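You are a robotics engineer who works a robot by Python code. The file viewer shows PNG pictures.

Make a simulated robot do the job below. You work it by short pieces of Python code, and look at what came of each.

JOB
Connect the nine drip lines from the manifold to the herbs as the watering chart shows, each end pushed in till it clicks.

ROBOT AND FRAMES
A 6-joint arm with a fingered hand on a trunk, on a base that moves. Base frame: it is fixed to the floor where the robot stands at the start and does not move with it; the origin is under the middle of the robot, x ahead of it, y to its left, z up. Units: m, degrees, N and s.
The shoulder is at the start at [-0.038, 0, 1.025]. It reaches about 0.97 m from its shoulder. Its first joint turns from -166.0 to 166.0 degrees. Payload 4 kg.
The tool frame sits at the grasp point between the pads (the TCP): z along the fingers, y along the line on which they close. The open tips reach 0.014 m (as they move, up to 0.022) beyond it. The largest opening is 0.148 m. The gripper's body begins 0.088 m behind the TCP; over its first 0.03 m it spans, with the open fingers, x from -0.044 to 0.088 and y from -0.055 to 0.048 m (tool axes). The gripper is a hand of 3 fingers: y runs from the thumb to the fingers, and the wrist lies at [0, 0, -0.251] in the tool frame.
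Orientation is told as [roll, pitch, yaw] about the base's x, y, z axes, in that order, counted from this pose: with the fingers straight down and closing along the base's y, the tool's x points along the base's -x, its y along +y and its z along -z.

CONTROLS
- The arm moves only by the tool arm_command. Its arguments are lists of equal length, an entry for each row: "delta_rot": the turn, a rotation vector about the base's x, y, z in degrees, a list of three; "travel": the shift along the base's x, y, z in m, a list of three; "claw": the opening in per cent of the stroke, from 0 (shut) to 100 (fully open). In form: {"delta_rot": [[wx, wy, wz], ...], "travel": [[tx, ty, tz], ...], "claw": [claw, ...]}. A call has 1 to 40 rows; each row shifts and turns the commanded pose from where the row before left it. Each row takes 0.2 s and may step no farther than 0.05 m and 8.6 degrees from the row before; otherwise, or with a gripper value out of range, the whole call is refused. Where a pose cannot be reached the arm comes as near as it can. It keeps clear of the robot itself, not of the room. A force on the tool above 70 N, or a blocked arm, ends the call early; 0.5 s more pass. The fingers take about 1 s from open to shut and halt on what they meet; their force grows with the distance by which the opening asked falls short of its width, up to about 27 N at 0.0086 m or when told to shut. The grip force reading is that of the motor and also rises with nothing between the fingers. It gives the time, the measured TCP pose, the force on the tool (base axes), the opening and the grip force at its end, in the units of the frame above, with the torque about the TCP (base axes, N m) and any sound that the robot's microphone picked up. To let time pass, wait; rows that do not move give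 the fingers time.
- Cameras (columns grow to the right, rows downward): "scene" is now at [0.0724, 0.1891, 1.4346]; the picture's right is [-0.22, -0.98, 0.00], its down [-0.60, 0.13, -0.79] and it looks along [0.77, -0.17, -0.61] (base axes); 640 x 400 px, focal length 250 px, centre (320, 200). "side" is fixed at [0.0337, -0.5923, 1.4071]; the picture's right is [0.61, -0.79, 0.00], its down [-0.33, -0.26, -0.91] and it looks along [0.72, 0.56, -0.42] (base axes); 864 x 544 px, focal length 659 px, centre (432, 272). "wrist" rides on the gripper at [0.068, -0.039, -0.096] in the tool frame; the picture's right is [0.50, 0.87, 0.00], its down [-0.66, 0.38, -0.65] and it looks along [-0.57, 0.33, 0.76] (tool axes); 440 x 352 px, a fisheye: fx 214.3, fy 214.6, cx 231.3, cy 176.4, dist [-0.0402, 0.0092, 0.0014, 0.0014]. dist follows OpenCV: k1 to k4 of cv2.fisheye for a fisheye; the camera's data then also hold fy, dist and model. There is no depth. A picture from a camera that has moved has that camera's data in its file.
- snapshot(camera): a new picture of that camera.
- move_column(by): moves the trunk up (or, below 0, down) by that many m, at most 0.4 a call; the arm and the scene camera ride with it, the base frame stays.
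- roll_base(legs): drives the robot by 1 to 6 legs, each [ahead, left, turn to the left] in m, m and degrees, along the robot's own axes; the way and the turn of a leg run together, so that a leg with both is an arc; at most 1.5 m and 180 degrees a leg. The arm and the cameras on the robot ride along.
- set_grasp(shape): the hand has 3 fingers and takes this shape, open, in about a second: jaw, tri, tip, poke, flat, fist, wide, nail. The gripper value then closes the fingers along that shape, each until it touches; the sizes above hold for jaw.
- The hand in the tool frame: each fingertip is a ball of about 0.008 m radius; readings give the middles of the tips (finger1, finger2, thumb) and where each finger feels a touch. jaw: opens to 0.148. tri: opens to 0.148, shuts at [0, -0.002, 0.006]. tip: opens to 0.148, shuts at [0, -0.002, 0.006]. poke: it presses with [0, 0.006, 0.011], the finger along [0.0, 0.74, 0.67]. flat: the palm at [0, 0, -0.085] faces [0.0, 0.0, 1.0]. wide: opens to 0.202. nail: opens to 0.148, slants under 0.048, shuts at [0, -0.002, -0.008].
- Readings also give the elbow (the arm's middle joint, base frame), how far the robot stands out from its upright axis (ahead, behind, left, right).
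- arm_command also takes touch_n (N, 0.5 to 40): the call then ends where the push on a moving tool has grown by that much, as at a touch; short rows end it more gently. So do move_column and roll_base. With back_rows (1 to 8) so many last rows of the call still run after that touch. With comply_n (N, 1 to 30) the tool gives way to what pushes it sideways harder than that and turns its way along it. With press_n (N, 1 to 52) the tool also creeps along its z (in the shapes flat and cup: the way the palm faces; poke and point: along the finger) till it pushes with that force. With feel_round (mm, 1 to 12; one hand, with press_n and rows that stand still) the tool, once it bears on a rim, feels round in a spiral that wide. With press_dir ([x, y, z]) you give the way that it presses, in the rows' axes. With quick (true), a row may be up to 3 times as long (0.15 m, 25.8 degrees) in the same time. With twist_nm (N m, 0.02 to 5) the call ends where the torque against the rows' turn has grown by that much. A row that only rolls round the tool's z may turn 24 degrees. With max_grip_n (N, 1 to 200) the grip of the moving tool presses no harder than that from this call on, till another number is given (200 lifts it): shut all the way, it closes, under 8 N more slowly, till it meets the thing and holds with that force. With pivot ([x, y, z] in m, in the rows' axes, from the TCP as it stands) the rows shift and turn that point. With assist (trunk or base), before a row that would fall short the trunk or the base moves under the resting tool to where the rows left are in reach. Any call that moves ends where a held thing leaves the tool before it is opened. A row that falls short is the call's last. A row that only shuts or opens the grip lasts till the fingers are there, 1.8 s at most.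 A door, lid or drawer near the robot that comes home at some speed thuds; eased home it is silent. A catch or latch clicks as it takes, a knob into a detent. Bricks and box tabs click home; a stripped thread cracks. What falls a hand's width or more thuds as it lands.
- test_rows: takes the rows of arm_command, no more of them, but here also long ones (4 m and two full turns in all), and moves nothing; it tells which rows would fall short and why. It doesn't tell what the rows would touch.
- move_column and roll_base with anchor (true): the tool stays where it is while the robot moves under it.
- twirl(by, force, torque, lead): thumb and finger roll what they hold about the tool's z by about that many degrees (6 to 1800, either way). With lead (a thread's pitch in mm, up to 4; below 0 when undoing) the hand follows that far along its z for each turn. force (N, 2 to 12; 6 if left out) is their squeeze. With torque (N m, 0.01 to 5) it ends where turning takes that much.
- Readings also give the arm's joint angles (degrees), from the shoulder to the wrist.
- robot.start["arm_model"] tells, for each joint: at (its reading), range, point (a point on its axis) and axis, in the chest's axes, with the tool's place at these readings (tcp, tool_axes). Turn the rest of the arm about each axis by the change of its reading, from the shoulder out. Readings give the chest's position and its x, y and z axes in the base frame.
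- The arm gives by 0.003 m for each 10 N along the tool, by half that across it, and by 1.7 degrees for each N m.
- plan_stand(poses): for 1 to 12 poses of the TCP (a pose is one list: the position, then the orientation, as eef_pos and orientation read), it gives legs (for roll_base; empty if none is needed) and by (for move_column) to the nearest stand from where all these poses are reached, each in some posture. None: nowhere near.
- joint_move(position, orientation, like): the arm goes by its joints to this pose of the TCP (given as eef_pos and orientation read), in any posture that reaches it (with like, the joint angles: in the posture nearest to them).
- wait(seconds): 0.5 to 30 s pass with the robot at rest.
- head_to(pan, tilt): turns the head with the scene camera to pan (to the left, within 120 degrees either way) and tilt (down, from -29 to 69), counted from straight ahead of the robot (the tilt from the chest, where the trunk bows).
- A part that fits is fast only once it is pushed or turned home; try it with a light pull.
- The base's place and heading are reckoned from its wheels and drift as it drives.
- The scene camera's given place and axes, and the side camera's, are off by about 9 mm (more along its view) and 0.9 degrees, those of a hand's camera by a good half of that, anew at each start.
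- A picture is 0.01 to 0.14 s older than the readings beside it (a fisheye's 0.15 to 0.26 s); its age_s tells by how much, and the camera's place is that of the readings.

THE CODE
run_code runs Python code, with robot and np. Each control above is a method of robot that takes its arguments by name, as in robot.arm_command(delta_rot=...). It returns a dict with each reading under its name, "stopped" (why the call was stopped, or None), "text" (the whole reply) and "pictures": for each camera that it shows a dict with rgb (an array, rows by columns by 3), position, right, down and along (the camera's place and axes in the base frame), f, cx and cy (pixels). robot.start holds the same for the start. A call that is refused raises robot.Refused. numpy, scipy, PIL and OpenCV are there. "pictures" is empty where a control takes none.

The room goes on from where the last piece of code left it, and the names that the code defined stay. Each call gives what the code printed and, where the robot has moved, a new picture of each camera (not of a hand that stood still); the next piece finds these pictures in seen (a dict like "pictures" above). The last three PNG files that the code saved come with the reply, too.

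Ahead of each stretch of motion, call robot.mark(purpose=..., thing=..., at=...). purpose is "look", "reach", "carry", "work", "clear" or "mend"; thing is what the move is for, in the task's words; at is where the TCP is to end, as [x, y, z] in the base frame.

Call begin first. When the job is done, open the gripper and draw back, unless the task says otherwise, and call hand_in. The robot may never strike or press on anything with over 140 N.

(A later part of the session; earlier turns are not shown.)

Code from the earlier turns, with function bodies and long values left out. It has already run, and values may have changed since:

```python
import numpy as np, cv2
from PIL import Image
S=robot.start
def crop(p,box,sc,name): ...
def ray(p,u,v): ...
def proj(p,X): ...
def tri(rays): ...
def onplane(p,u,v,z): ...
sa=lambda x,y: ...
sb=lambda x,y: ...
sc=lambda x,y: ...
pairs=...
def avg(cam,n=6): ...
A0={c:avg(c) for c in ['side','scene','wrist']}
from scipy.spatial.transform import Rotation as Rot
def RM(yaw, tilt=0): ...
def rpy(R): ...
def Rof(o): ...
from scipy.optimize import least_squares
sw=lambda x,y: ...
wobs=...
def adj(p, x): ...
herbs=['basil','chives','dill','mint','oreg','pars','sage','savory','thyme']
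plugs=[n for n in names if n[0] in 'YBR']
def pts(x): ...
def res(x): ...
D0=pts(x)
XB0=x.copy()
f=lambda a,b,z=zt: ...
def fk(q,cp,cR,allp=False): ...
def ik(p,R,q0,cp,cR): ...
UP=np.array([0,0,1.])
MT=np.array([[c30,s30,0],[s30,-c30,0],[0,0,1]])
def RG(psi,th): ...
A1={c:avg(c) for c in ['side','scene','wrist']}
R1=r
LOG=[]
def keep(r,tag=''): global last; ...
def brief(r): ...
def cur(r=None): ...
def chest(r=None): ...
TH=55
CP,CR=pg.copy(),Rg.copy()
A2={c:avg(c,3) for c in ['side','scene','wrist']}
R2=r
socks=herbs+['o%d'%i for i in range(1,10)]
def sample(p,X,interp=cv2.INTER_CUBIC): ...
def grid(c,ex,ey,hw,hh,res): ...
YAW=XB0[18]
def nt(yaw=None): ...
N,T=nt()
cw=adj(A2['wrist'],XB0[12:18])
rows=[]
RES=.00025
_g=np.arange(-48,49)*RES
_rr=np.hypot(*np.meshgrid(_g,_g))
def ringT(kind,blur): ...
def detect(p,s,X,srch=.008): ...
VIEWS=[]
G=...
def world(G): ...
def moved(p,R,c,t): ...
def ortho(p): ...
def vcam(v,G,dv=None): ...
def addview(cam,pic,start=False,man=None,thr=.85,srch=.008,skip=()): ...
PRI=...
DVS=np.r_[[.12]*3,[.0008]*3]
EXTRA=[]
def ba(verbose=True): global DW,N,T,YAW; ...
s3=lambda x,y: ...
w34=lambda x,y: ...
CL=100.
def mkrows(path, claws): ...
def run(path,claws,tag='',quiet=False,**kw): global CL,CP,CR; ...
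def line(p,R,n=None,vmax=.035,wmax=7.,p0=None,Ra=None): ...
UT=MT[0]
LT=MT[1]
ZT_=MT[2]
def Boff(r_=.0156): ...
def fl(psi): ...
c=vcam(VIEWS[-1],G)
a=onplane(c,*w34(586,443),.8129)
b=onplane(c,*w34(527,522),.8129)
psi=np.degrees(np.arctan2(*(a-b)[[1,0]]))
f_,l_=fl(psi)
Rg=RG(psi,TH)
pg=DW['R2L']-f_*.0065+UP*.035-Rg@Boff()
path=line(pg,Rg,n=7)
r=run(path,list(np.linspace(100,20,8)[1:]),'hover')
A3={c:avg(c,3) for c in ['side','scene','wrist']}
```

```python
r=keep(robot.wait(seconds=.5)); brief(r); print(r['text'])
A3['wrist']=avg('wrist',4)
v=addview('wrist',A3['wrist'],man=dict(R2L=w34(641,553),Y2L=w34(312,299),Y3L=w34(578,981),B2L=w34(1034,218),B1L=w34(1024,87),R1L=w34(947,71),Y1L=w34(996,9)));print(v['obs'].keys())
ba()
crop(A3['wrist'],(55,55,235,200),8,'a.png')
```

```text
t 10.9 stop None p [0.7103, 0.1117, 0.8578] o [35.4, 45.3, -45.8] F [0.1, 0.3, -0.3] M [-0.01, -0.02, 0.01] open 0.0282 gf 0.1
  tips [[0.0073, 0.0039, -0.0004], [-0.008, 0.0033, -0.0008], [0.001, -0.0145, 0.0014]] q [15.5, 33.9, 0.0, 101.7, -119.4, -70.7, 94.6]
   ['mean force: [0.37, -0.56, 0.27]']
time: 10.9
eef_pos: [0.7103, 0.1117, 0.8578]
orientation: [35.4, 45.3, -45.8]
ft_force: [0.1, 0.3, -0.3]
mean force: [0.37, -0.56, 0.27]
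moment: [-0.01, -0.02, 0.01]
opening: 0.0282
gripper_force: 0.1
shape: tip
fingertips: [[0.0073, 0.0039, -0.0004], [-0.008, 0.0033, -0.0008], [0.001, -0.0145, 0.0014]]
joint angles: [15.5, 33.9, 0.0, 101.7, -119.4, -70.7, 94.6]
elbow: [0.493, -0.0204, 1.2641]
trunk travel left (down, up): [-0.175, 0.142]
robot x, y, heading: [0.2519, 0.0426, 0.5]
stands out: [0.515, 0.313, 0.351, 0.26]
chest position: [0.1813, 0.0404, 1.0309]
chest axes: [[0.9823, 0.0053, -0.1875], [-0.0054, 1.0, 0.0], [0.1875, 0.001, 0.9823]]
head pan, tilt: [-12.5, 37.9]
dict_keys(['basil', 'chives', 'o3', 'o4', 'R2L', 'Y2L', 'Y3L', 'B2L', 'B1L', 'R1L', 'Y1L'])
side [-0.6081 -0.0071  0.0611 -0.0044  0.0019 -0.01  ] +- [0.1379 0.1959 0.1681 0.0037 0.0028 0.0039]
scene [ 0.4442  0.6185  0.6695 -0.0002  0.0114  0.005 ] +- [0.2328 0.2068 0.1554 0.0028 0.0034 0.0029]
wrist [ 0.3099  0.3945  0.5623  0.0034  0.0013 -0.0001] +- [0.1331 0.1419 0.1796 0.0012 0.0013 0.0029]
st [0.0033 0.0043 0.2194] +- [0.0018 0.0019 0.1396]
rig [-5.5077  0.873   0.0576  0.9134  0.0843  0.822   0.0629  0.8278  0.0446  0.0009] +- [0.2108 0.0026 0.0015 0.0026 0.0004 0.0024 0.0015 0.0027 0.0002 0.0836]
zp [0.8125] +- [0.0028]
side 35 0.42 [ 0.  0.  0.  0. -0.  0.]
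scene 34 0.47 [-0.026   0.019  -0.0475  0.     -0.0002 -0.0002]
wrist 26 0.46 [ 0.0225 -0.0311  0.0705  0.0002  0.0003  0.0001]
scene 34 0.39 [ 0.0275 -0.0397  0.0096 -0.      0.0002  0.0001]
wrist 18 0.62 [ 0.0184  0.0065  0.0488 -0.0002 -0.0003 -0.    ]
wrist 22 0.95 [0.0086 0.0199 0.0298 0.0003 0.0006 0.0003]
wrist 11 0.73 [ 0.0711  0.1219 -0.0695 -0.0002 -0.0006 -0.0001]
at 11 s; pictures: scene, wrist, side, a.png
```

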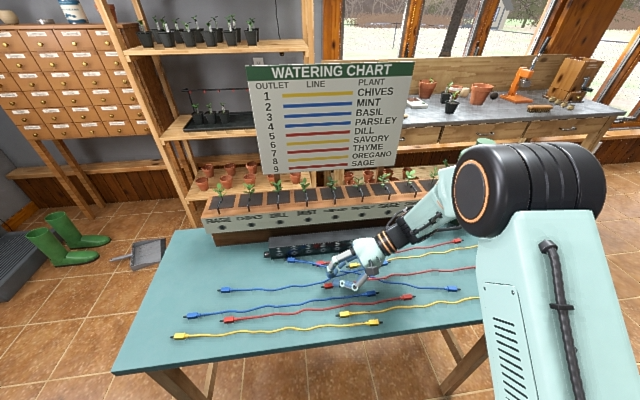

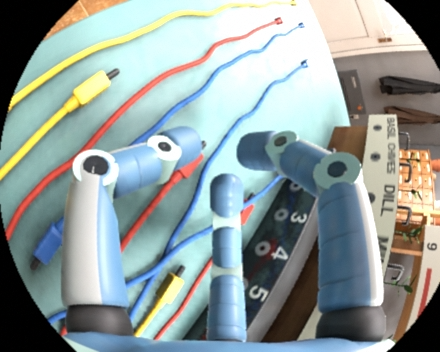

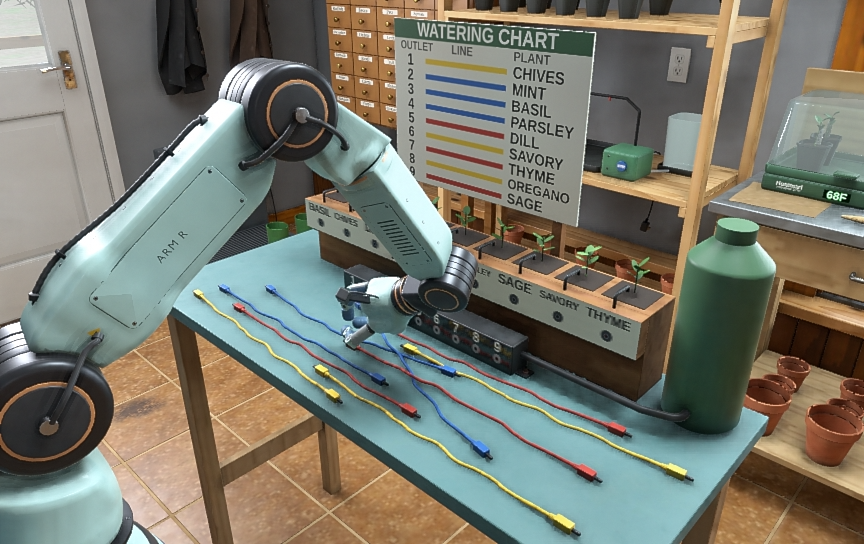

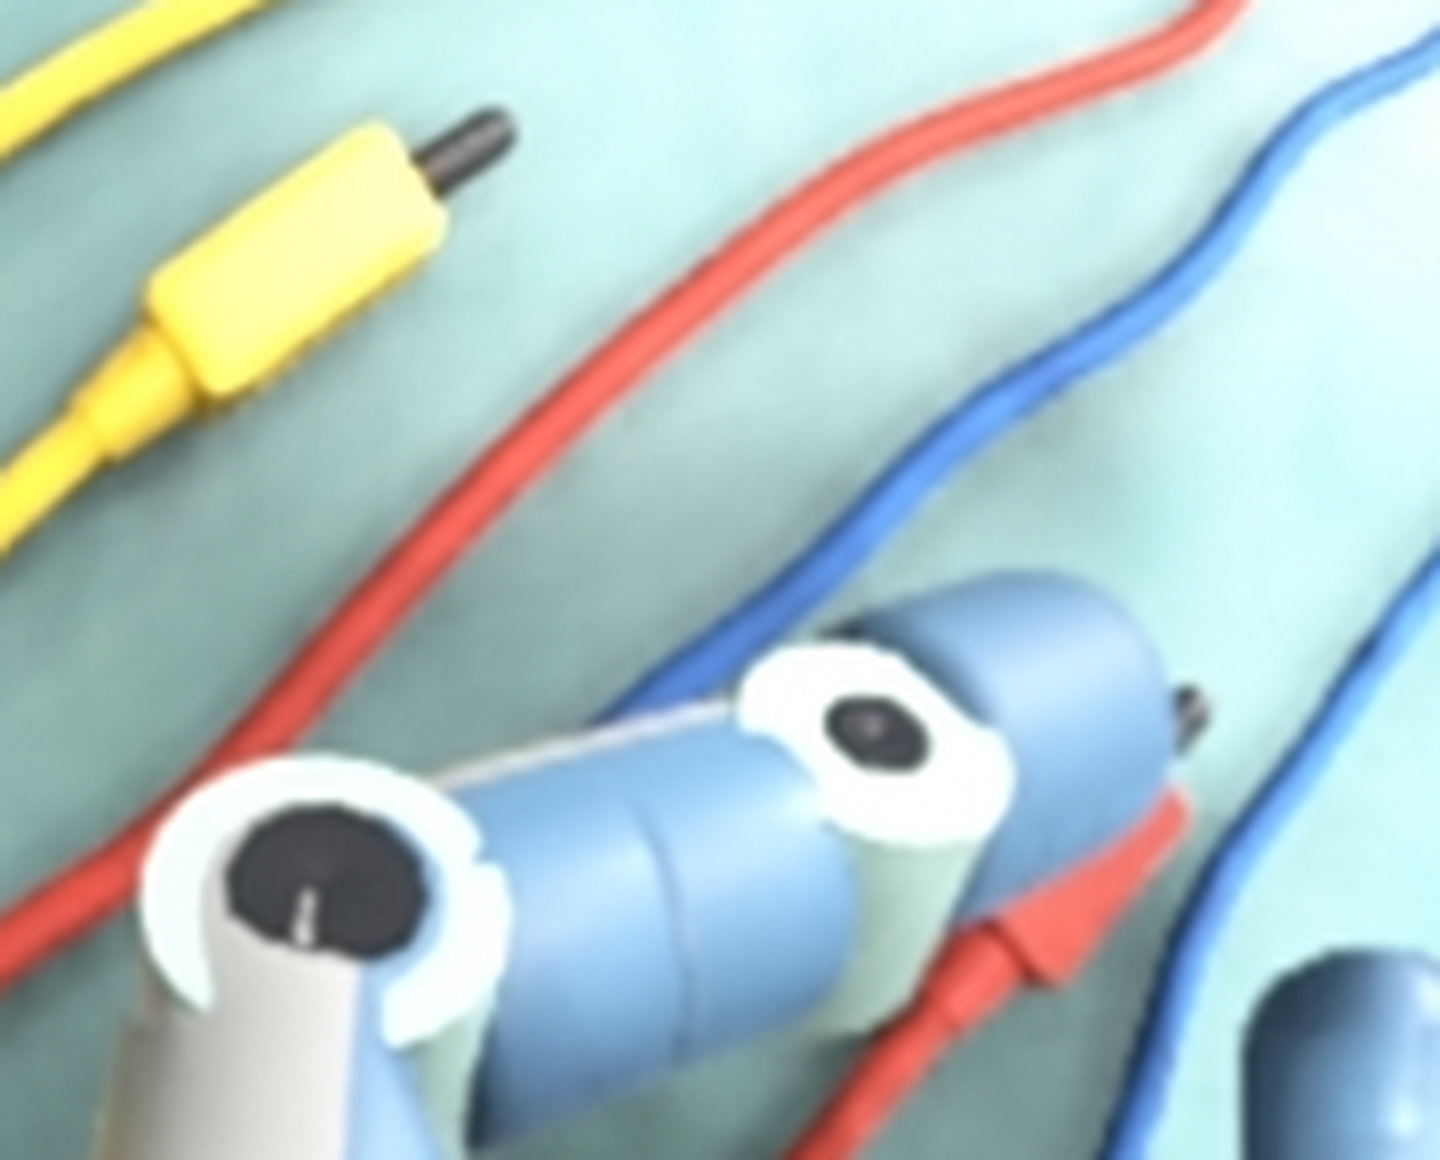

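```python
def toolcam(pic,r):
    p,R=cur(r); q=adj(ortho(pic),G['wrist']); 
    q['position']=R.T@(q['position']-p)
    for k in('right','down','along'): q[k]=R.T@q[k]
    return q
for v_,r_ in ((A0['wrist'],S),(A1['wrist'],R1),(A2['wrist'],R2),(A3['wrist'],last)):
    p,R=cur(r_); print(R.T@(v_['position']-p),R.T@v_['right'],R.T@v_['along'])
class Ov:
    def __init__(s,p,box=None,sc=4):
        s.p=p;H,W=p['rgb'].shape[:2]; s.box=box or (0,0,W,H); s.sc=sc
        im=Image.fromarray(p['rgb']).crop(s.box); s.im=np.array(im.resize((int(im.width*sc),int(im.height*sc)),Image.BICUBIC))
    def px(s,X): return (proj(s.p,X)+.5-np.array(s.box[:2]))*s.sc-.5
    def poly(s,X,col=(255,0,255),closed=False): cv2.polylines(s.im,[np.round(s.px(np.array(X))*16).astype(np.int32)],closed,col,1,cv2.LINE_AA,4)
    def ball(s,c,r,col=(255,0,255)):
        d=c-s.p['position'];d/=np.linalg.norm(d);a=np.cross(d,[.3,.2,1]);a/=np.linalg.norm(a);b=np.cross(d,a);t=np.linspace(0,2*np.pi,40)[:,None]
        s.poly(c+r*(np.cos(t)*a+np.sin(t)*b),col)
    def dot(s,c,col=(255,0,255)): cv2.circle(s.im,tuple(np.round(s.px(c)).astype(int)),2,col,-1)
    def save(s,n): Image.fromarray(s.im).save(n)
tc=toolcam(A3['wrist'],last); o=Ov(tc,(60,90,390,300),4.6)
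for t in last['fingertips']: o.ball(np.array(t),.008); o.dot(np.array(t))
o.dot(np.zeros(3),(255,255,0)); o.save('a.png')
tc2=toolcam(A2['wrist'],R2); o=Ov(tc2,(30,60,420,300),3.9)
for t in R2['fingertips']: o.ball(np.array(t),.008); o.dot(np.array(t))
o.save('b.png')
def onpl(c,uv,n,d):
    o,v=ray(c,*uv); return o+v*(d-o@n)/(v@n)
for nm,uvs in dict(open=[w34(1258,375),w34(1324,556)],mid=[w34(1006,455),w34(1181,565)],now=[(281.5,140),(337,169)]).items():
    print(nm,[np.round((onpl(tc,uv,LT,.009)@np.stack([UT,ZT_],1))*1000,1) for uv in uvs])
Ut=np.array([0,-1.,0]);Lt=np.array([1.,0,0])
for nm,uvs in dict(open=[w34(279,380),w34(218,555)],mid=[w34(503,469),w34(283,559)],now=[(55+877/8-.5,55+733/8-.5),(55+328/8-.5,55+882/8-.5)]).items():
    print('thumb',nm,[np.round((onpl(tc,uv,Lt,.009)@np.stack([Ut,ZT_],1))*1000,1) for uv in uvs])
```

```text
[ 0.068  -0.0404 -0.0965] [0.5001 0.866  0.0006] [-0.5673  0.3271  0.7558]
[ 0.0671 -0.0383 -0.0945] [0.5035 0.8641 0.0004] [-0.5641  0.3283  0.7575]
[ 0.0665 -0.0385 -0.0956] [0.4995 0.8663 0.0016] [-0.5664  0.3253  0.7572]
[ 0.0692 -0.039  -0.0948] [ 0.4995  0.8663 -0.0004] [-0.5663  0.3269  0.7567]
open [array([ 84.7, -16.3]), array([ 72.9, -49.5])]
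mid [array([46.3, -9.1]), array([ 58.5, -42. ])]
now [array([38.8, -9.3]), array([ 54.5, -41.4])]
thumb open [array([ 84.5, -11.9]), array([ 71.4, -46. ])]
thumb mid [array([ 45.8, -10.4]), array([ 64.1, -42.4])]
thumb now [array([ 36.5, -11.5]), array([ 59.3, -40. ])]
at 11 s; pictures: a.png, b.png
```

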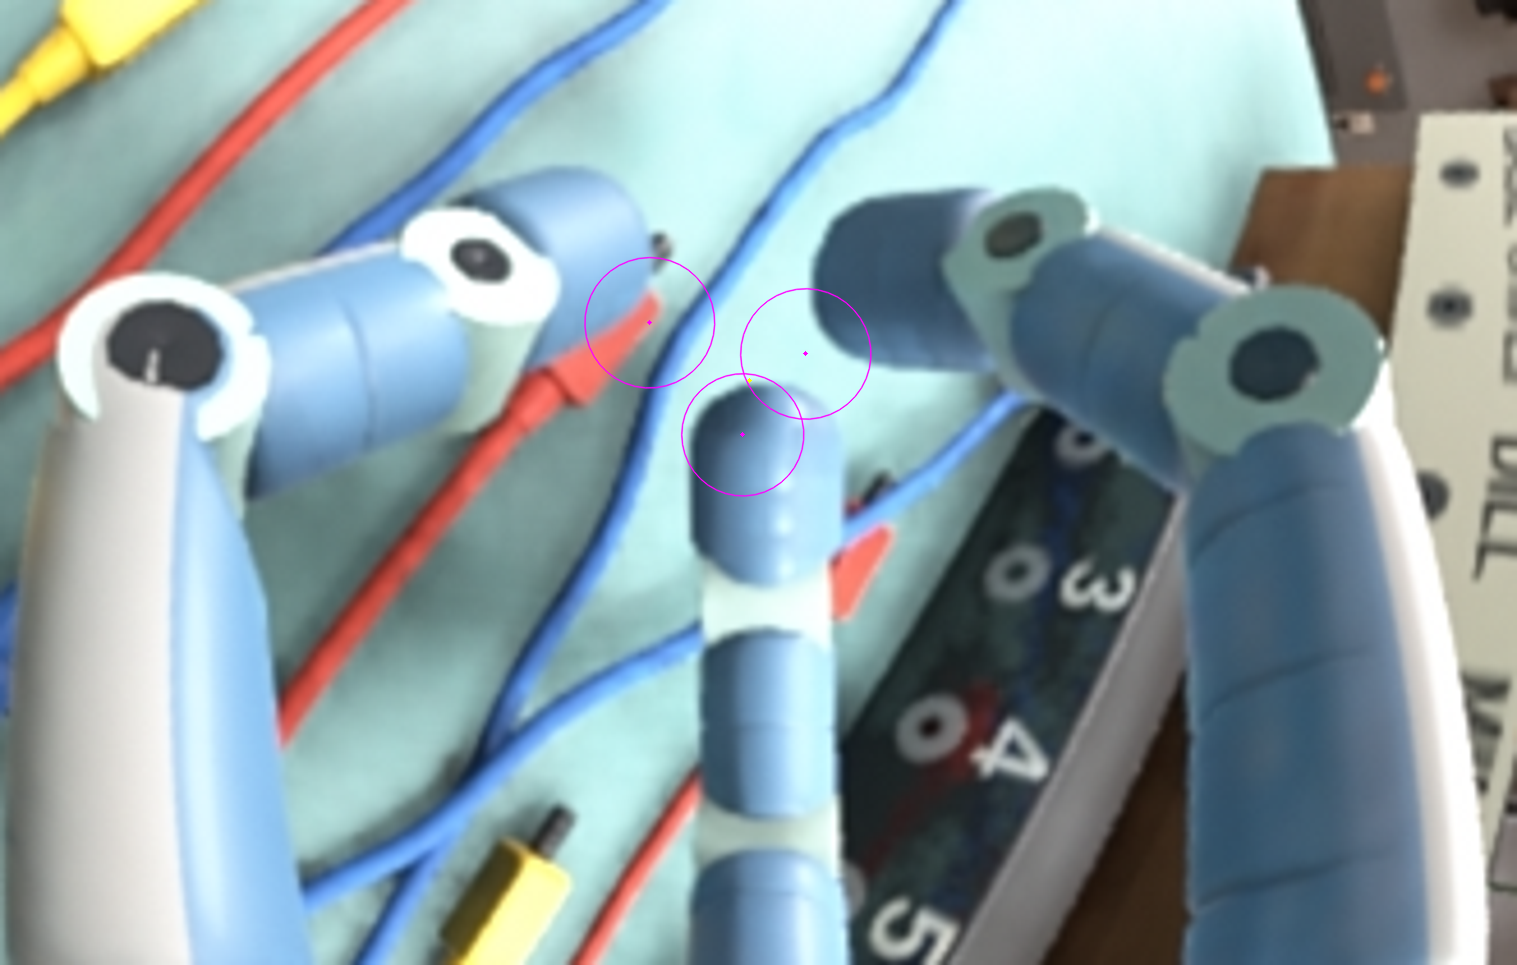

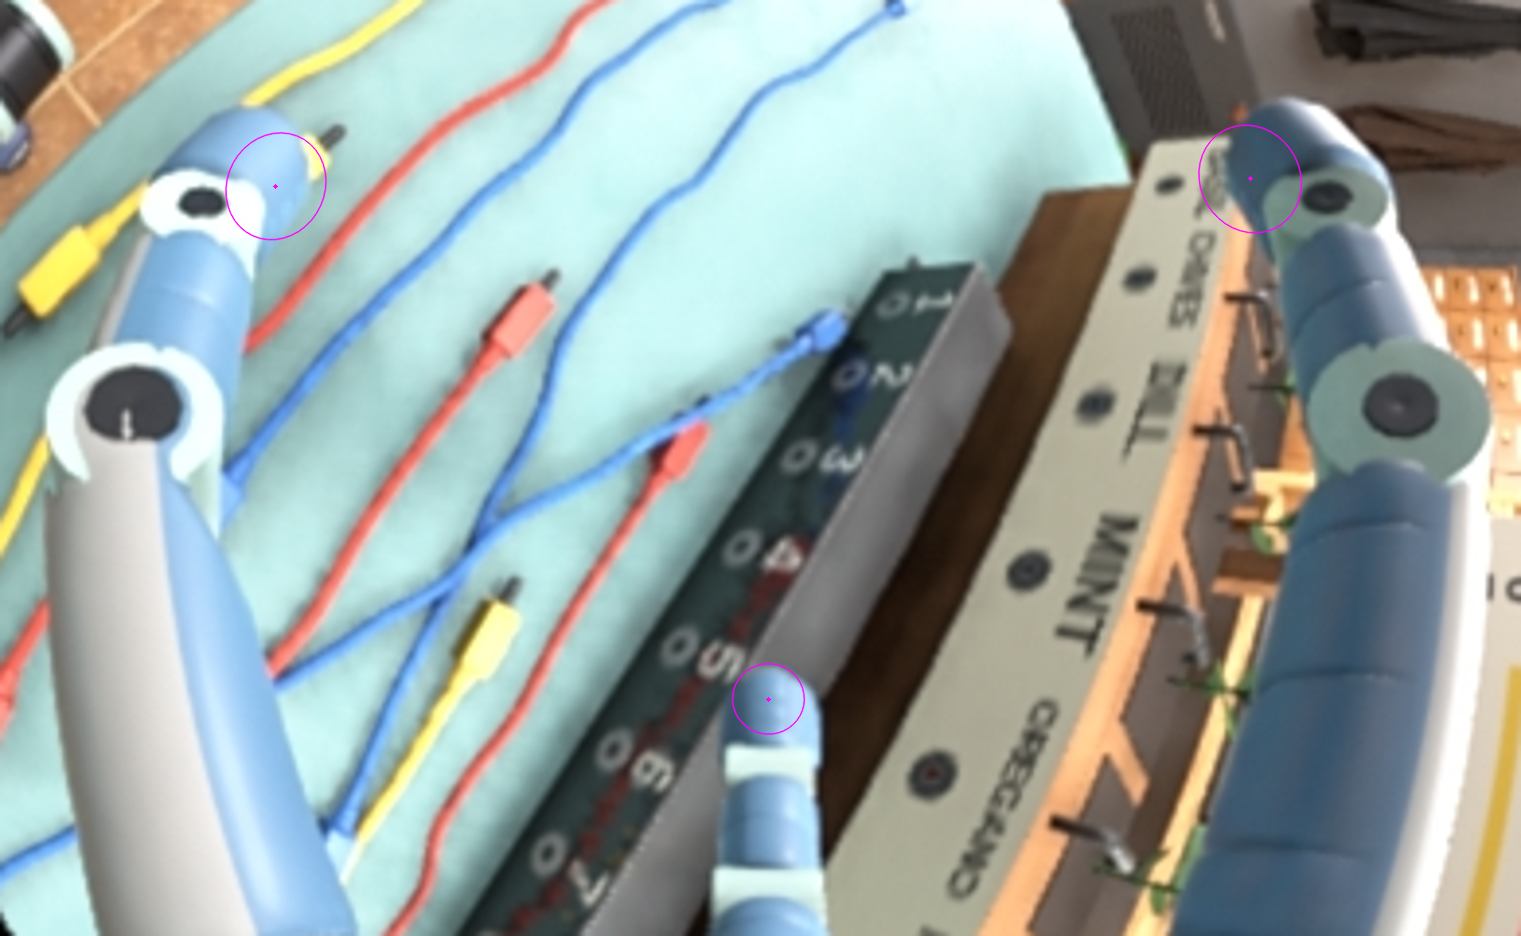

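```python
r=keep(robot.wait(seconds=.5)); brief(r)
A4={c:avg(c,4) for c in ['side','scene','wrist']}
print(np.abs(A4['wrist']['rgb'].astype(int)-A3['wrist']['rgb']).mean())
tc=toolcam(A4['wrist'],last); o=Ov(tc,(120,100,320,240),7)
for t in last['fingertips']: o.ball(np.array(t),.008); o.dot(np.array(t))
o.save('a.png')
p,R=cur()
v=dict(cam='scene',pic=ortho(A4['scene']),start=False,d=np.zeros(6)); o=Ov(vcam(v,G),(310,230,400,305),12)
for t in last['fingertips']: o.ball(p+R@np.array(t),.008)
o.save('b.png')
v=dict(cam='side',pic=ortho(A4['side']),start=False,d=np.zeros(6)); o=Ov(vcam(v,G),(320,270,420,365),10)
for t in last['fingertips']: o.ball(p+R@np.array(t),.008)
o.save('c.png')
```

```text
t 11.5 stop None p [0.7103, 0.1117, 0.8578] o [35.4, 45.3, -45.8] F [0.2, 0.3, -0.4] M [-0.01, -0.01, -0.01] open 0.0293 gf 0.1
  tips [[0.019, 0.0111, 0.0061], [-0.0199, 0.0109, 0.0059], [0.0004, -0.023, 0.0059]] q [15.5, 33.9, 0.0, 101.7, -119.4, -70.7, 94.6]
   ['mean force: [0.47, 0.18, 0.29]']
5.731241391184573
at 11 s; pictures: scene, wrist, side, a.png, b.png, c.png
```

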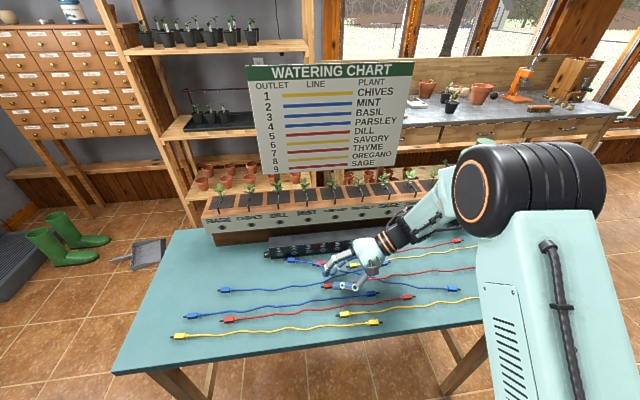

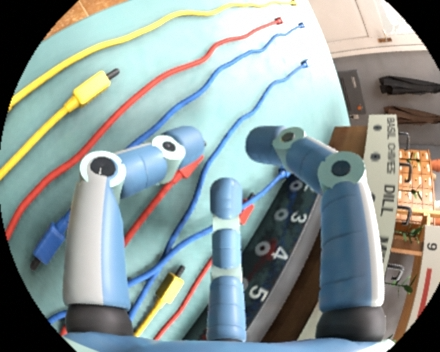

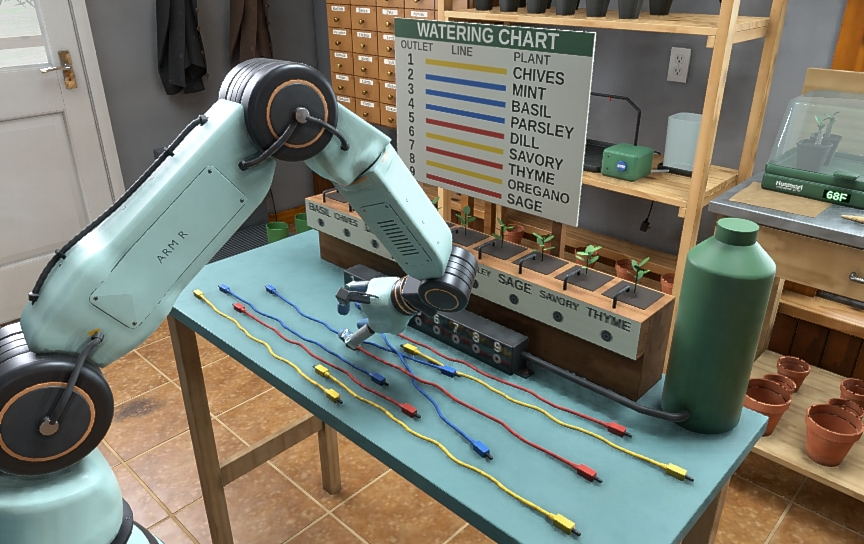

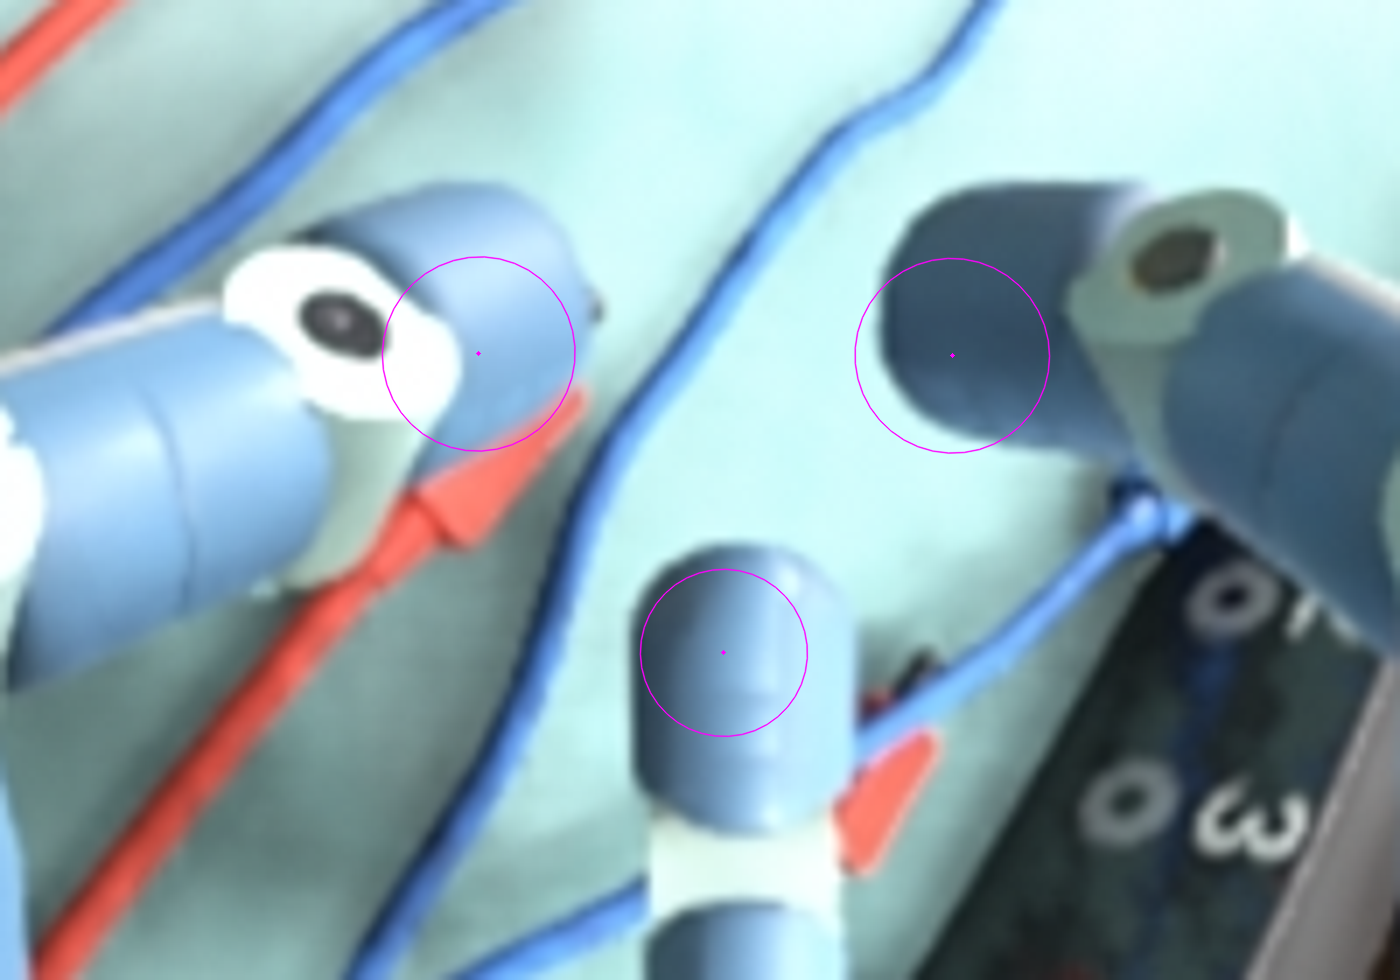

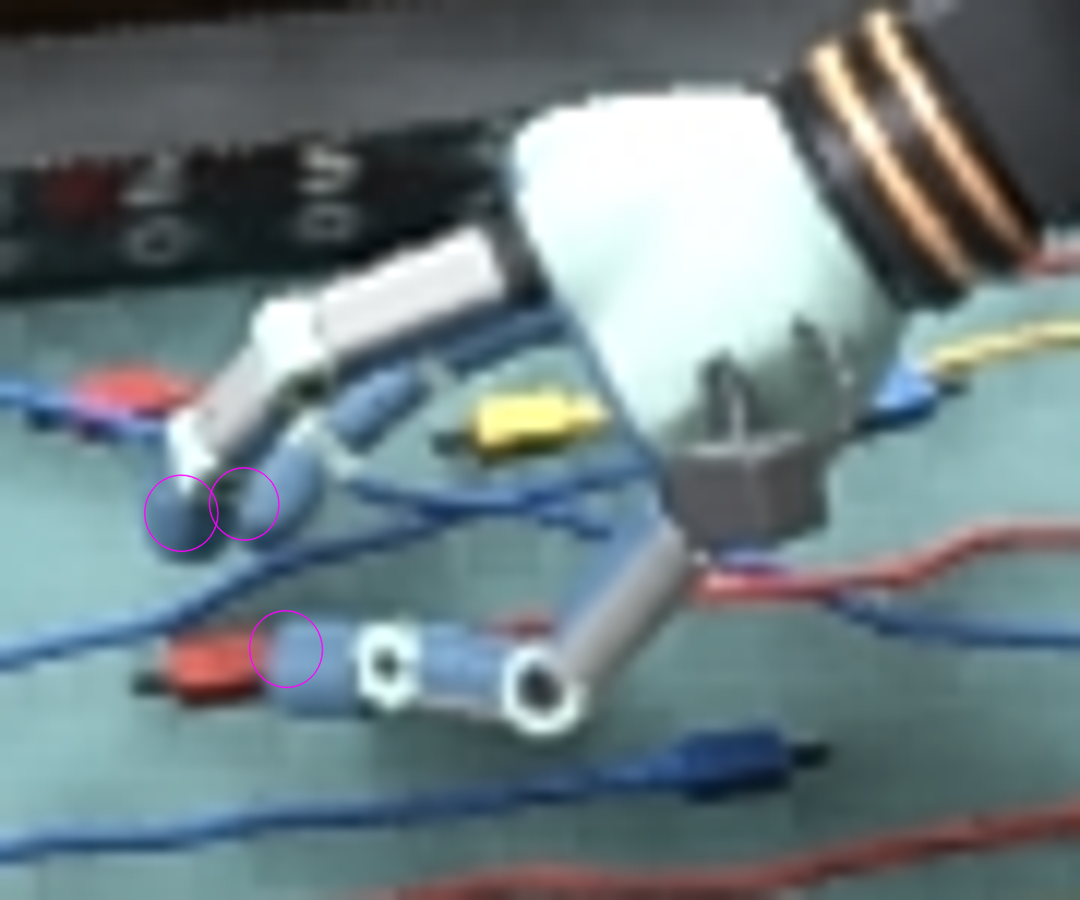

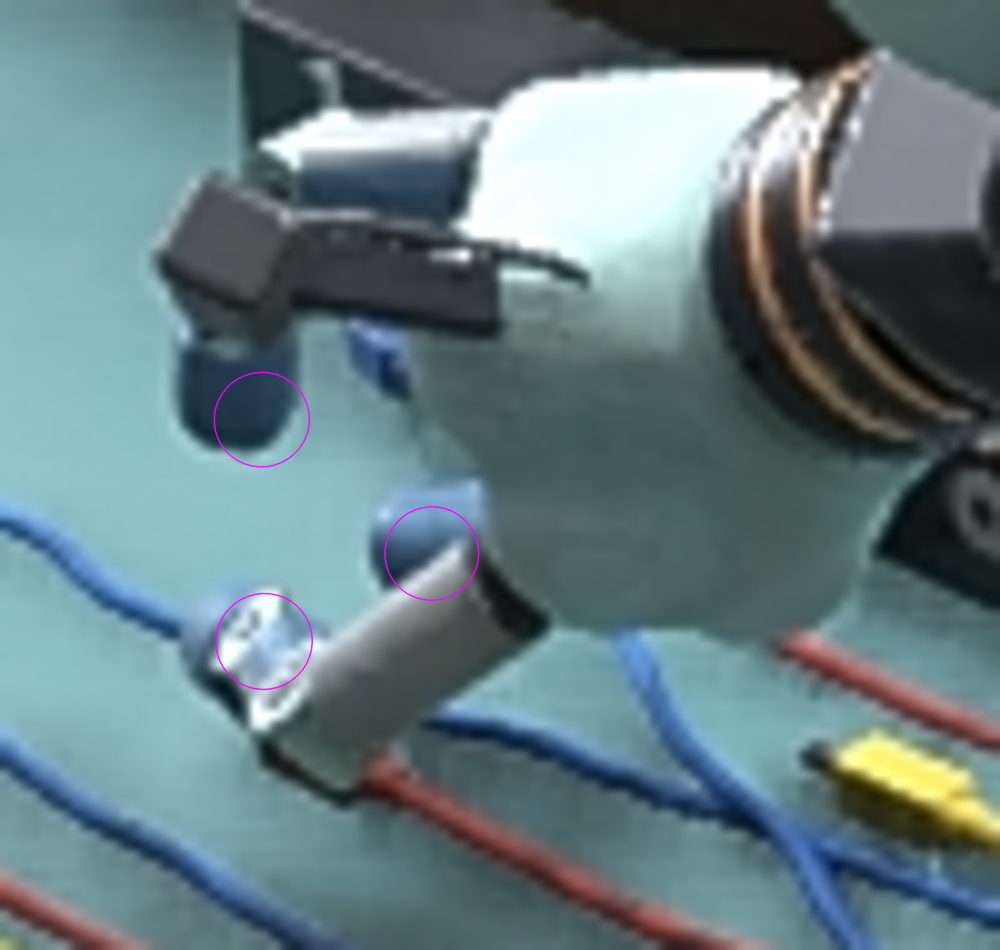

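```python
from scipy.spatial import ConvexHull
PL=dict(L=.023,W=.012,H=.010,pl=.011,pr=.0022,sl=.009,sr=.0032,bev=.001)
def pframe(psi,pitch=0,roll=0):
    return Rot.from_euler('ZYX',[psi,-pitch,roll],degrees=True).as_matrix()   # columns: forward,left,up
def corners(c,F,d=None,shr=0):
    d=d or PL
    return np.array([c+F@[a*(d['L']/2-shr),b*(d['W']/2-shr),e*(d['H']/2-shr)] for a in(-1,1) for b in(-1,1) for e in(-1,1)])
def segd(P,a,b):
    ab=b-a; t=np.clip((P-a)@ab/max(ab@ab,1e-9),0,1); return np.linalg.norm(P-a-t[:,None]*ab,axis=1)
def hulld(P,V):
    V=V[ConvexHull(V).vertices]; E=np.roll(V,-1,0)-V
    d=np.min([segd(P,V[i],V[i]+E[i]) for i in range(len(V))],0)
    ins=np.all([E[i,0]*(P[:,1]-V[i,1])-E[i,1]*(P[:,0]-V[i,0])>=0 for i in range(len(V))],0)
    return np.where(ins,-d,d)
def pxm(cam,X):
    d=X-cam['position']; dd=np.linalg.norm(d); a=np.cross(d,[.3,.2,1]);a/=np.linalg.norm(a);b=np.cross(d/dd,a)
    return (np.linalg.norm(proj(cam,X+a*.001)-proj(cam,X))+np.linalg.norm(proj(cam,X+b*.001)-proj(cam,X)))/.002
def cyl(c,F,x0,x1,r0,r1):
    t=np.linspace(0,2*np.pi,12,endpoint=False)
    return np.array([c+F@[x,r*np.cos(a),r*np.sin(a)] for x,r in((x0,r0),(x1,r1)) for a in t])
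def sdfs(cam,c,F,P,d=None):
    d=d or PL; s=pxm(cam,c)
    body=hulld(P,proj(cam,corners(c,F,d,d['bev'])))-d['bev']*s
    rel=hulld(P,proj(cam,cyl(c,F,-d['L']/2,-d['L']/2-d['sl'],d['sr']*1.08,d['sr']*.92)))
    tube=segd(P,proj(cam,c-F[:,0]*(d['L']/2+.002)),proj(cam,c-F[:,0]*(d['L']/2+.03)))-.0023*s
    pin=segd(P,proj(cam,c+F[:,0]*d['L']/2),proj(cam,c+F[:,0]*(d['L']/2+d['pl']-d['pr'])))-d['pr']*s
    return body,np.minimum(rel,tube),pin
def colmap(rgb,col):
    x=rgb.astype(float); R_,G_,B_=x[...,0],x[...,1],x[...,2]
    if col=='R': return R_-(G_+B_)/2
    if col=='Y': return (R_+G_)/2-B_+.5*(R_-G_)
    return B_-G_+.35*(G_-R_)
def drawplug(o,c,F,d=None,col=(255,0,255)):
    d=d or PL; C=corners(c,F,d)
    for i in range(8):
        for j in range(i):
            if bin(i^j).count('1')==1: o.poly([C[i],C[j]],col)
    o.poly([c+F[:,0]*d['L']/2,c+F[:,0]*(d['L']/2+d['pl'])],(0,255,0)); o.ball(c+F[:,0]*(d['L']/2+d['pl']-d['pr']),d['pr'],(0,255,0))
sig=lambda z:1/(1+np.exp(np.clip(z,-30,30)))
def prep(cam,c,F,col,m=5,ign=None):
    uv=proj(cam,c); h=int(pxm(cam,c)*.03)+m; H,W=cam['rgb'].shape[:2]
    xs,ys=np.meshgrid(np.arange(max(0,int(uv[0])-h),min(W,int(uv[0])+h+1)),np.arange(max(0,int(uv[1])-h),min(H,int(uv[1])+h+1)))
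    P=np.stack([xs.ravel(),ys.ravel()],1).astype(float); b,t,p=sdfs(cam,c,F,P)
    k=np.minimum(b,p)<m
    if ign is not None: k&=~ign(P)
    P=P[k];b=b[k];t=t[k];p=p[k]; rgb=cam['rgb'][P[:,1].astype(int),P[:,0].astype(int)].astype(float)
    cm=colmap(rgb,col); fg=np.percentile(cm[b<0],50) if (b<0).sum()>3 else cm.max(); out=(np.minimum(np.minimum(b,t),p)>1.5)
    bg=np.median(cm[out]); oc=np.clip((cm-bg)/(fg-bg),0,1); oc=np.clip((oc-.45)*1.5+.5,0,1)
    lum=rgb.max(1); near=out&(p<m); lb=np.median(lum[near]) if near.sum()>3 else np.median(lum[out]); lf=np.percentile(lum[(p<2)&(b>0)],8) if ((p<2)&(b>0)).sum()>3 else 40
    od=np.clip((lb-lum)/max(lb-lf,20),0,1); od=np.clip((od-.5)*1.6+.5,0,1)
    return dict(cam=cam,P=P,oc=oc,od=od,wp=(p<m)*1.)
def presid(pp,c,F,d=None):
    b,t,p=sdfs(pp['cam'],c,F,pp['P'],d); mb=sig(np.minimum(b,t)/.45); mp=sig(p/.45)
    front=(pp['cam']['position']-c)@F[:,0]>PL['L']/2
    if front: mb=mb*(1-mp)
    else: mp=mp*(1-mb)
    return np.r_[mb-pp['oc'],(mp-pp['od'])*pp['wp']*sig(-(b-1)/.45)]
def fit_table(cams,c,psi,col,ign=None,freez=False,it=3):
    x=np.array([c[0],c[1],c[2],psi]); 
    for k in range(it):
        pps=[prep(cm,x[:3],pframe(x[3]),col,m=(8 if k==0 else 4) if cm.get('model') else 3,ign=ign if cm.get('model') else None) for cm in cams]
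        def f(y):
            cc=x[:3]+np.array([y[0],y[1],y[3] if freez else 0])*.001
            return np.concatenate([presid(pp,cc,pframe(x[3]+y[2])) for pp in pps]+[y[3:]*.01])
        s=least_squares(f,np.zeros(4),diff_step=None,loss='soft_l1',f_scale=.4,max_nfev=25,jac='3-point')
        x=x+np.array([s.x[0]*.001,s.x[1]*.001,s.x[3]*.001 if freez else 0,s.x[2]])
    return x[:3],x[3],float(np.sqrt(np.mean(s.fun**2)))
# size fit
vm=dict(VIEWS[-1]); cA=vcam(vm,G)
import copy
Pmid=dict(cA); Pmid['rgb']=[l for l in LOG if l[0]=='hover'][0][1]['pictures']['wrist']['rgb']
cB=vcam(VIEWS[-2],G)
items=[(Pmid,'R2L',88),(Pmid,'Y2L',84),(Pmid,'Y3L',84),(cB,'R2L',88),(cB,'Y3L',84),(cB,'Y1R',-96),(cB,'R1R',-96)]
fits=[]
for cm,k,ps in items:
    c,ps,e=fit_table([cm],DW[k],ps,k[0]); fits.append((c,ps)); print(k,c,round(ps,1),round(e,3))
pps=[prep(cm,c,pframe(ps),k[0],4) for (cm,k,_),(c,ps) in zip(items,fits)]
kk=['L','W','H','pl','pr','sl','sr']
def f(y):
    d=dict(PL); 
    for i,k in enumerate(kk): d[k]=PL[k]+y[i]*.001
    return np.concatenate([presid(pp,fits[i][0]+np.r_[y[7+3*i:9+3*i],0]*.001,pframe(fits[i][1]+y[9+3*i]),d) for i,pp in enumerate(pps)])
s=least_squares(f,np.zeros(7+3*len(items)),loss='soft_l1',f_scale=.4,max_nfev=30)
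for i,k in enumerate(kk): PL[k]+=s.x[i]*.001
print(PL)
ims=[]
for i,(cm,k,_) in enumerate(items[:6]):
    c=fits[i][0]+np.r_[s.x[7+3*i:9+3*i],0]*.001; u=proj(cm,c).astype(int); o=Ov(cm,(u[0]-35,u[1]-35,u[0]+35,u[1]+35),7); drawplug(o,c,pframe(fits[i][1]+s.x[9+3*i])); ims.append(o.im)
Image.fromarray(np.vstack([np.hstack(ims[:3]),np.hstack(ims[3:])])).save('a.png')
```

```text
Traceback (most recent call last):
  File "code14", line 72, in <module>
    Pmid=dict(cA); Pmid['rgb']=[l for l in LOG if l[0]=='hover'][0][1]['pictures']['wrist']['rgb']
                               ~~~~~~~~~~~~~~~~~~~~~~~~~~~~~~~~~~~~~~~~~~~~~~~~~~~^^^^^^^^^
KeyError: 'wrist'
at 11 s; pictures: none, as the robot has not moved
```

```python
cB=vcam(VIEWS[-2],G)
items=[(cA,'Y2L',84),(cA,'Y3L',84),(cB,'R2L',88),(cB,'Y3L',84),(cB,'Y1R',-96),(cB,'R1R',-96)]
fits=[]
for cm,k,ps in items:
    c,ps,e=fit_table([cm],DW[k],ps,k[0]); fits.append((c,ps)); print(k,c,round(ps,1),round(e,3))
pps=[prep(cm,c,pframe(ps),k[0],4) for (cm,k,_),(c,ps) in zip(items,fits)]
kk=['L','W','H','pl','pr','sl','sr']
def f(y):
    d=dict(PL); 
    for i,k in enumerate(kk): d[k]=PL[k]+y[i]*.001
    return np.concatenate([presid(pp,fits[i][0]+np.r_[y[7+3*i:9+3*i],0]*.001,pframe(fits[i][1]+y[9+3*i]),d) for i,pp in enumerate(pps)])
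s=least_squares(f,np.zeros(7+3*len(items)),loss='soft_l1',f_scale=.4,max_nfev=30)
for i,k in enumerate(kk): PL[k]+=s.x[i]*.001
print(PL)
ims=[]
for i,(cm,k,_) in enumerate(items[:6]):
    c=fits[i][0]+np.r_[s.x[7+3*i:9+3*i],0]*.001; u=proj(cm,c).astype(int); o=Ov(cm,(u[0]-35,u[1]-35,u[0]+35,u[1]+35),7); drawplug(o,c,pframe(fits[i][1]+s.x[9+3*i])); ims.append(o.im)
Image.fromarray(np.vstack([np.hstack(ims[:3]),np.hstack(ims[3:])])).save('a.png')
```

```text
Y2L [0.6219 0.1026 0.8125] 83.4 0.114
Y3L [0.7604 0.0312 0.8125] 92.1 0.165
R2L [0.7104 0.1202 0.8125] 88.4 0.096
Y3L [0.7602 0.0312 0.8125] 92.0 0.135
Y1R [0.5853 0.0369 0.8125] -97.5 0.125
R1R [ 0.6294 -0.0777  0.8125] -96.3 0.155
{'L': np.float64(0.024344990762306545), 'W': np.float64(0.012624389432019323), 'H': np.float64(0.009806306387726749), 'pl': np.float64(0.009944722683796986), 'pr': np.float64(0.0024045296766426164), 'sl': np.float64(0.005857547413343662), 'sr': np.float64(0.005052214859624134), 'bev': 0.001}
at 11 s; pictures: a.png
```

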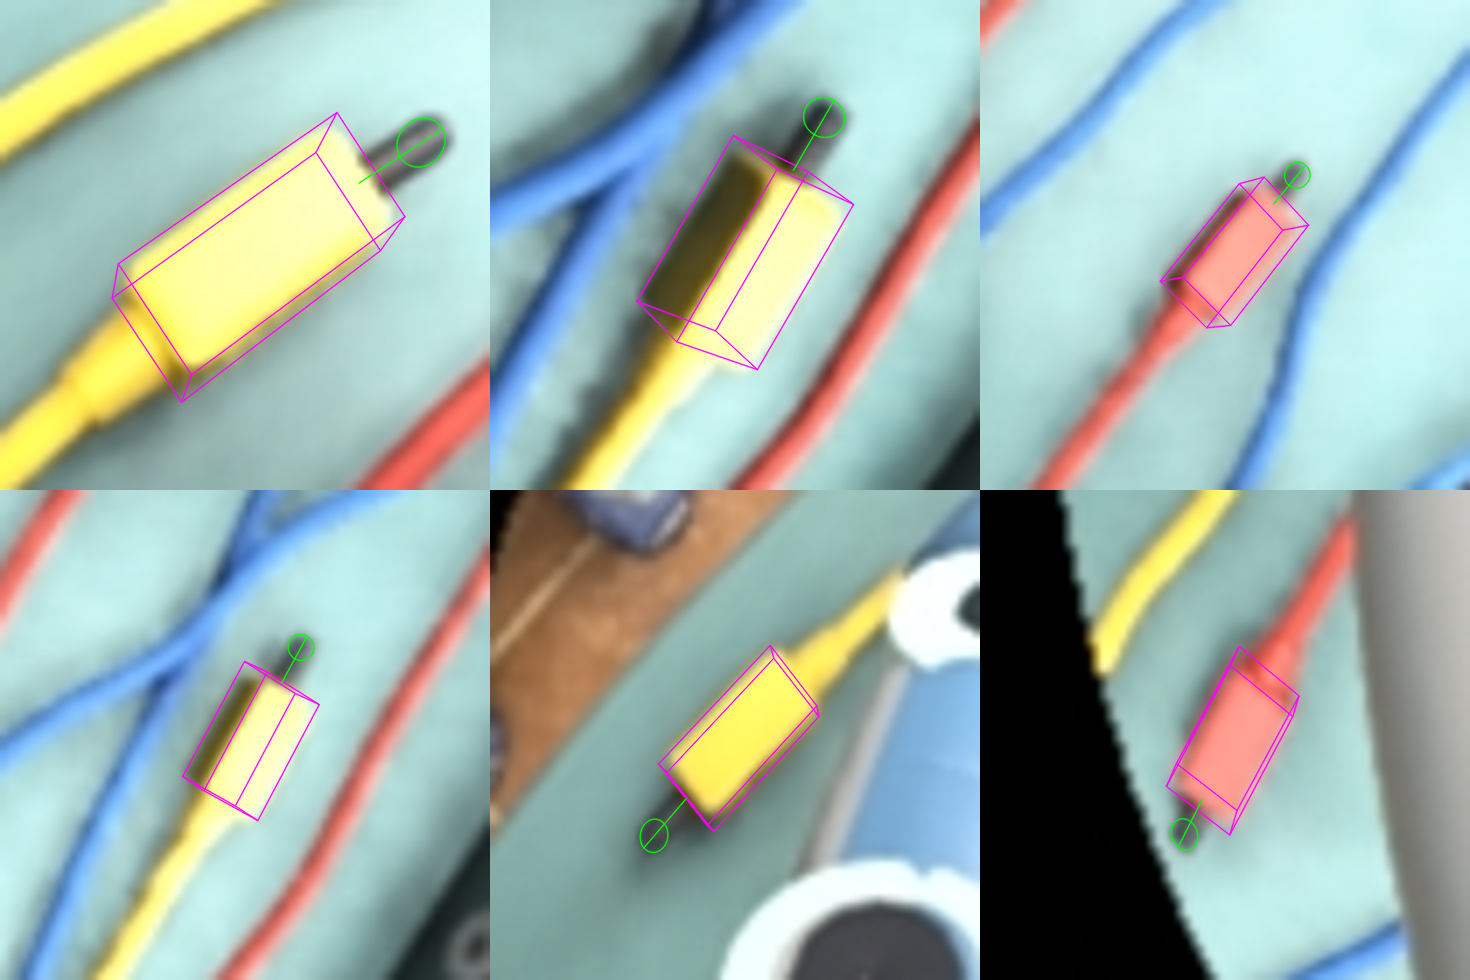

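```python
PL.update(L=.024,W=.012,H=.010,pl=.0102,pr=.0022,sl=.009,sr=.0035)
def topview(cam,c,hw,hh,res,z=.810):
    # picture up = +x, picture left = +y
    X=grid(np.array([c[0],c[1],z]),np.array([0,-1.,0]),np.array([-1.,0,0]),hw,hh,res)
    im=sample(cam,X).copy(); 
    topx=lambda P:np.array([(c[1]-P[1]+hw)/res,(c[0]-P[0]+hh)/res])
    return im,topx
def gridlines(im,topx,c,hw,hh,st=.02):
    for x in np.arange(np.ceil((c[0]-hh)/st),(c[0]+hh)/st)*st:
        v=int(round(topx([x,0])[1])); im[min(v,im.shape[0]-1),::4]=0; cv2.putText(im,'%.2f'%x,(2,v-2),0,.45,(0,0,0),1)
    for y in np.arange(np.ceil((c[1]-hw)/st),(c[1]+hw)/st)*st:
        u=int(round(topx([0,y])[0])); im[::4,min(u,im.shape[1]-1)]=0; cv2.putText(im,'%.2f'%y,(u+2,14),0,.45,(0,0,0),1)
c=np.array([.76,.11]); im,tp=topview(cB,c,.15,.09,.0002); gridlines(im,tp,c,.15,.09); Image.fromarray(im).save('a.png')
```

```text
at 11 s; pictures: a.png
```

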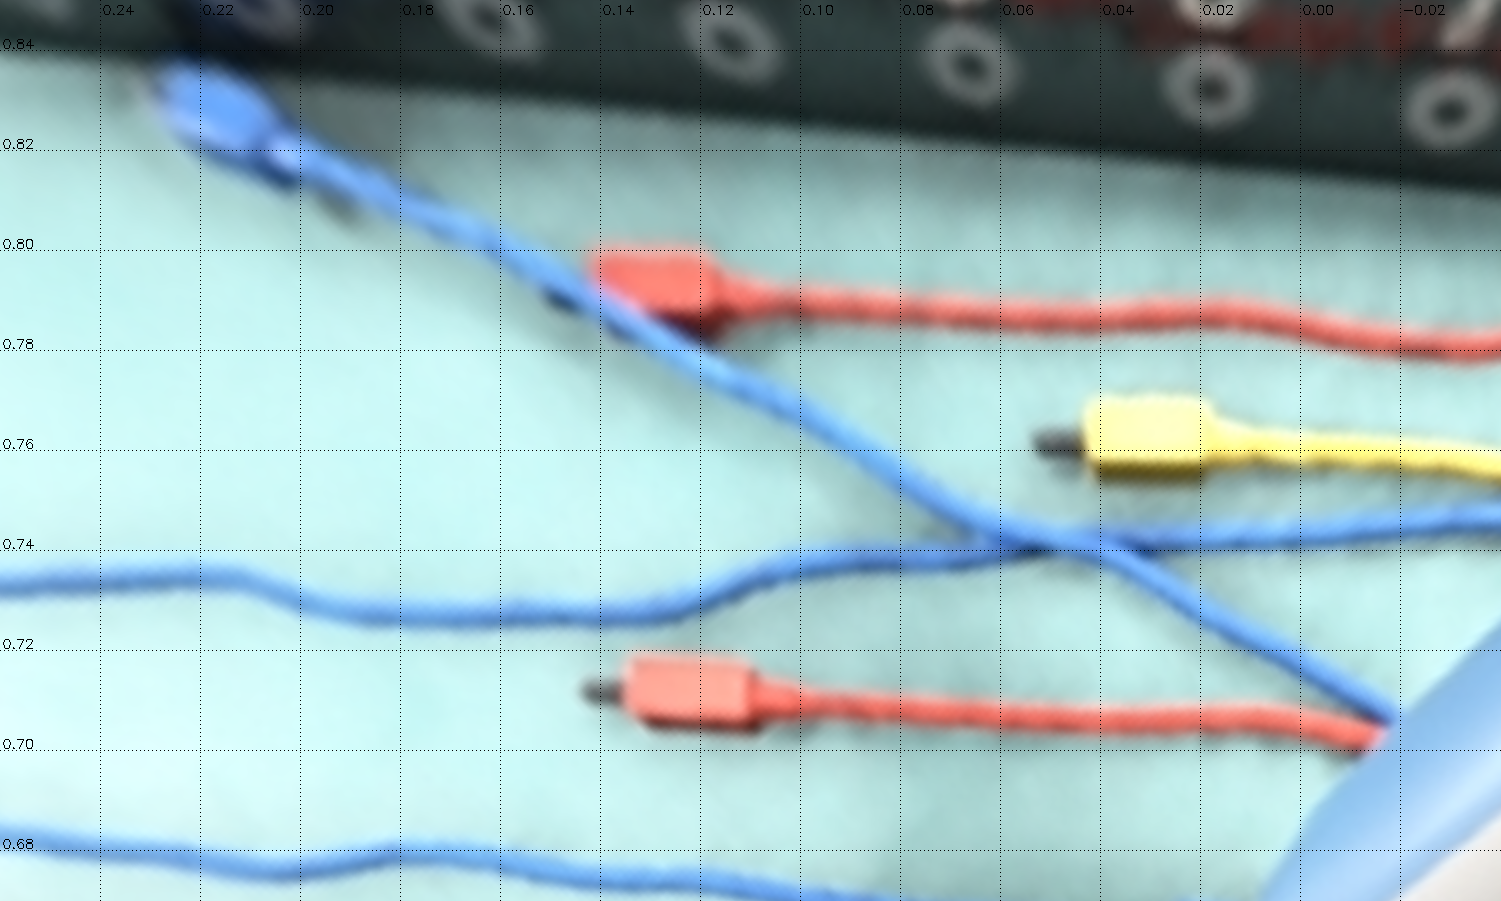

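```python
TH=51; ZTAB=.8075; AB=.007   # pinch point this far behind the plug's middle
def grasp_pose(c,psi,h=0.,th=None):
    Rg=RG(psi,th or TH); f_,l_=fl(psi)
    B=np.array([c[0],c[1],ZTAB+.008+h])-f_*AB
    return B-Rg@Boff(.0162),Rg
cR,psR=fits[2]
pg,Rg=grasp_pose(cR,88.4,.013)
path=line(pg,Rg,n=4)
r=run(path+[path[-1]]*2,[19,17.5,15.5,15.5,15.5,15.5],'pre')
def look(n=3,cams=('wrist',)):
    global W_,SN
    SN={c:avg(c,n) for c in cams}; W_=SN.get('wrist'); return SN
def wcam(pic=None):
    return adj(ortho(pic or W_),G['wrist'])
look(3,('wrist','side','scene'))
cm=wcam(); o=Ov(cm,(130,100,310,240),7); p,R=cur()
for t in last['fingertips']: o.ball(p+R@np.array(t),.008)
drawplug(o,cR,pframe(88.4)); o.save('a.png')
```

```text
t 12.7 stop None p [0.7108, 0.1141, 0.8391] o [31.5, 42.3, -48.9] F [-0.4, -0.4, -0.2] M [0.01, 0.01, 0.04] open 0.0214 gf 0.0
  tips [[0.0167, 0.0102, 0.0059], [-0.0166, 0.0088, 0.006], [0.0003, -0.0186, 0.006]] q [14.2, 34.1, 0.0, 102.4, -120.5, -66.0, 95.1]
   ['mean force: [0.03, -0.25, 0.03]', "joints allow a turn about the tool's z of: [70.0, -260.0]"]
  p-cmd mm [0.5 0.4 0.5] rot [-0.09  0.11  0.3 ]
at 13 s; pictures: scene, wrist, side, a.png
```

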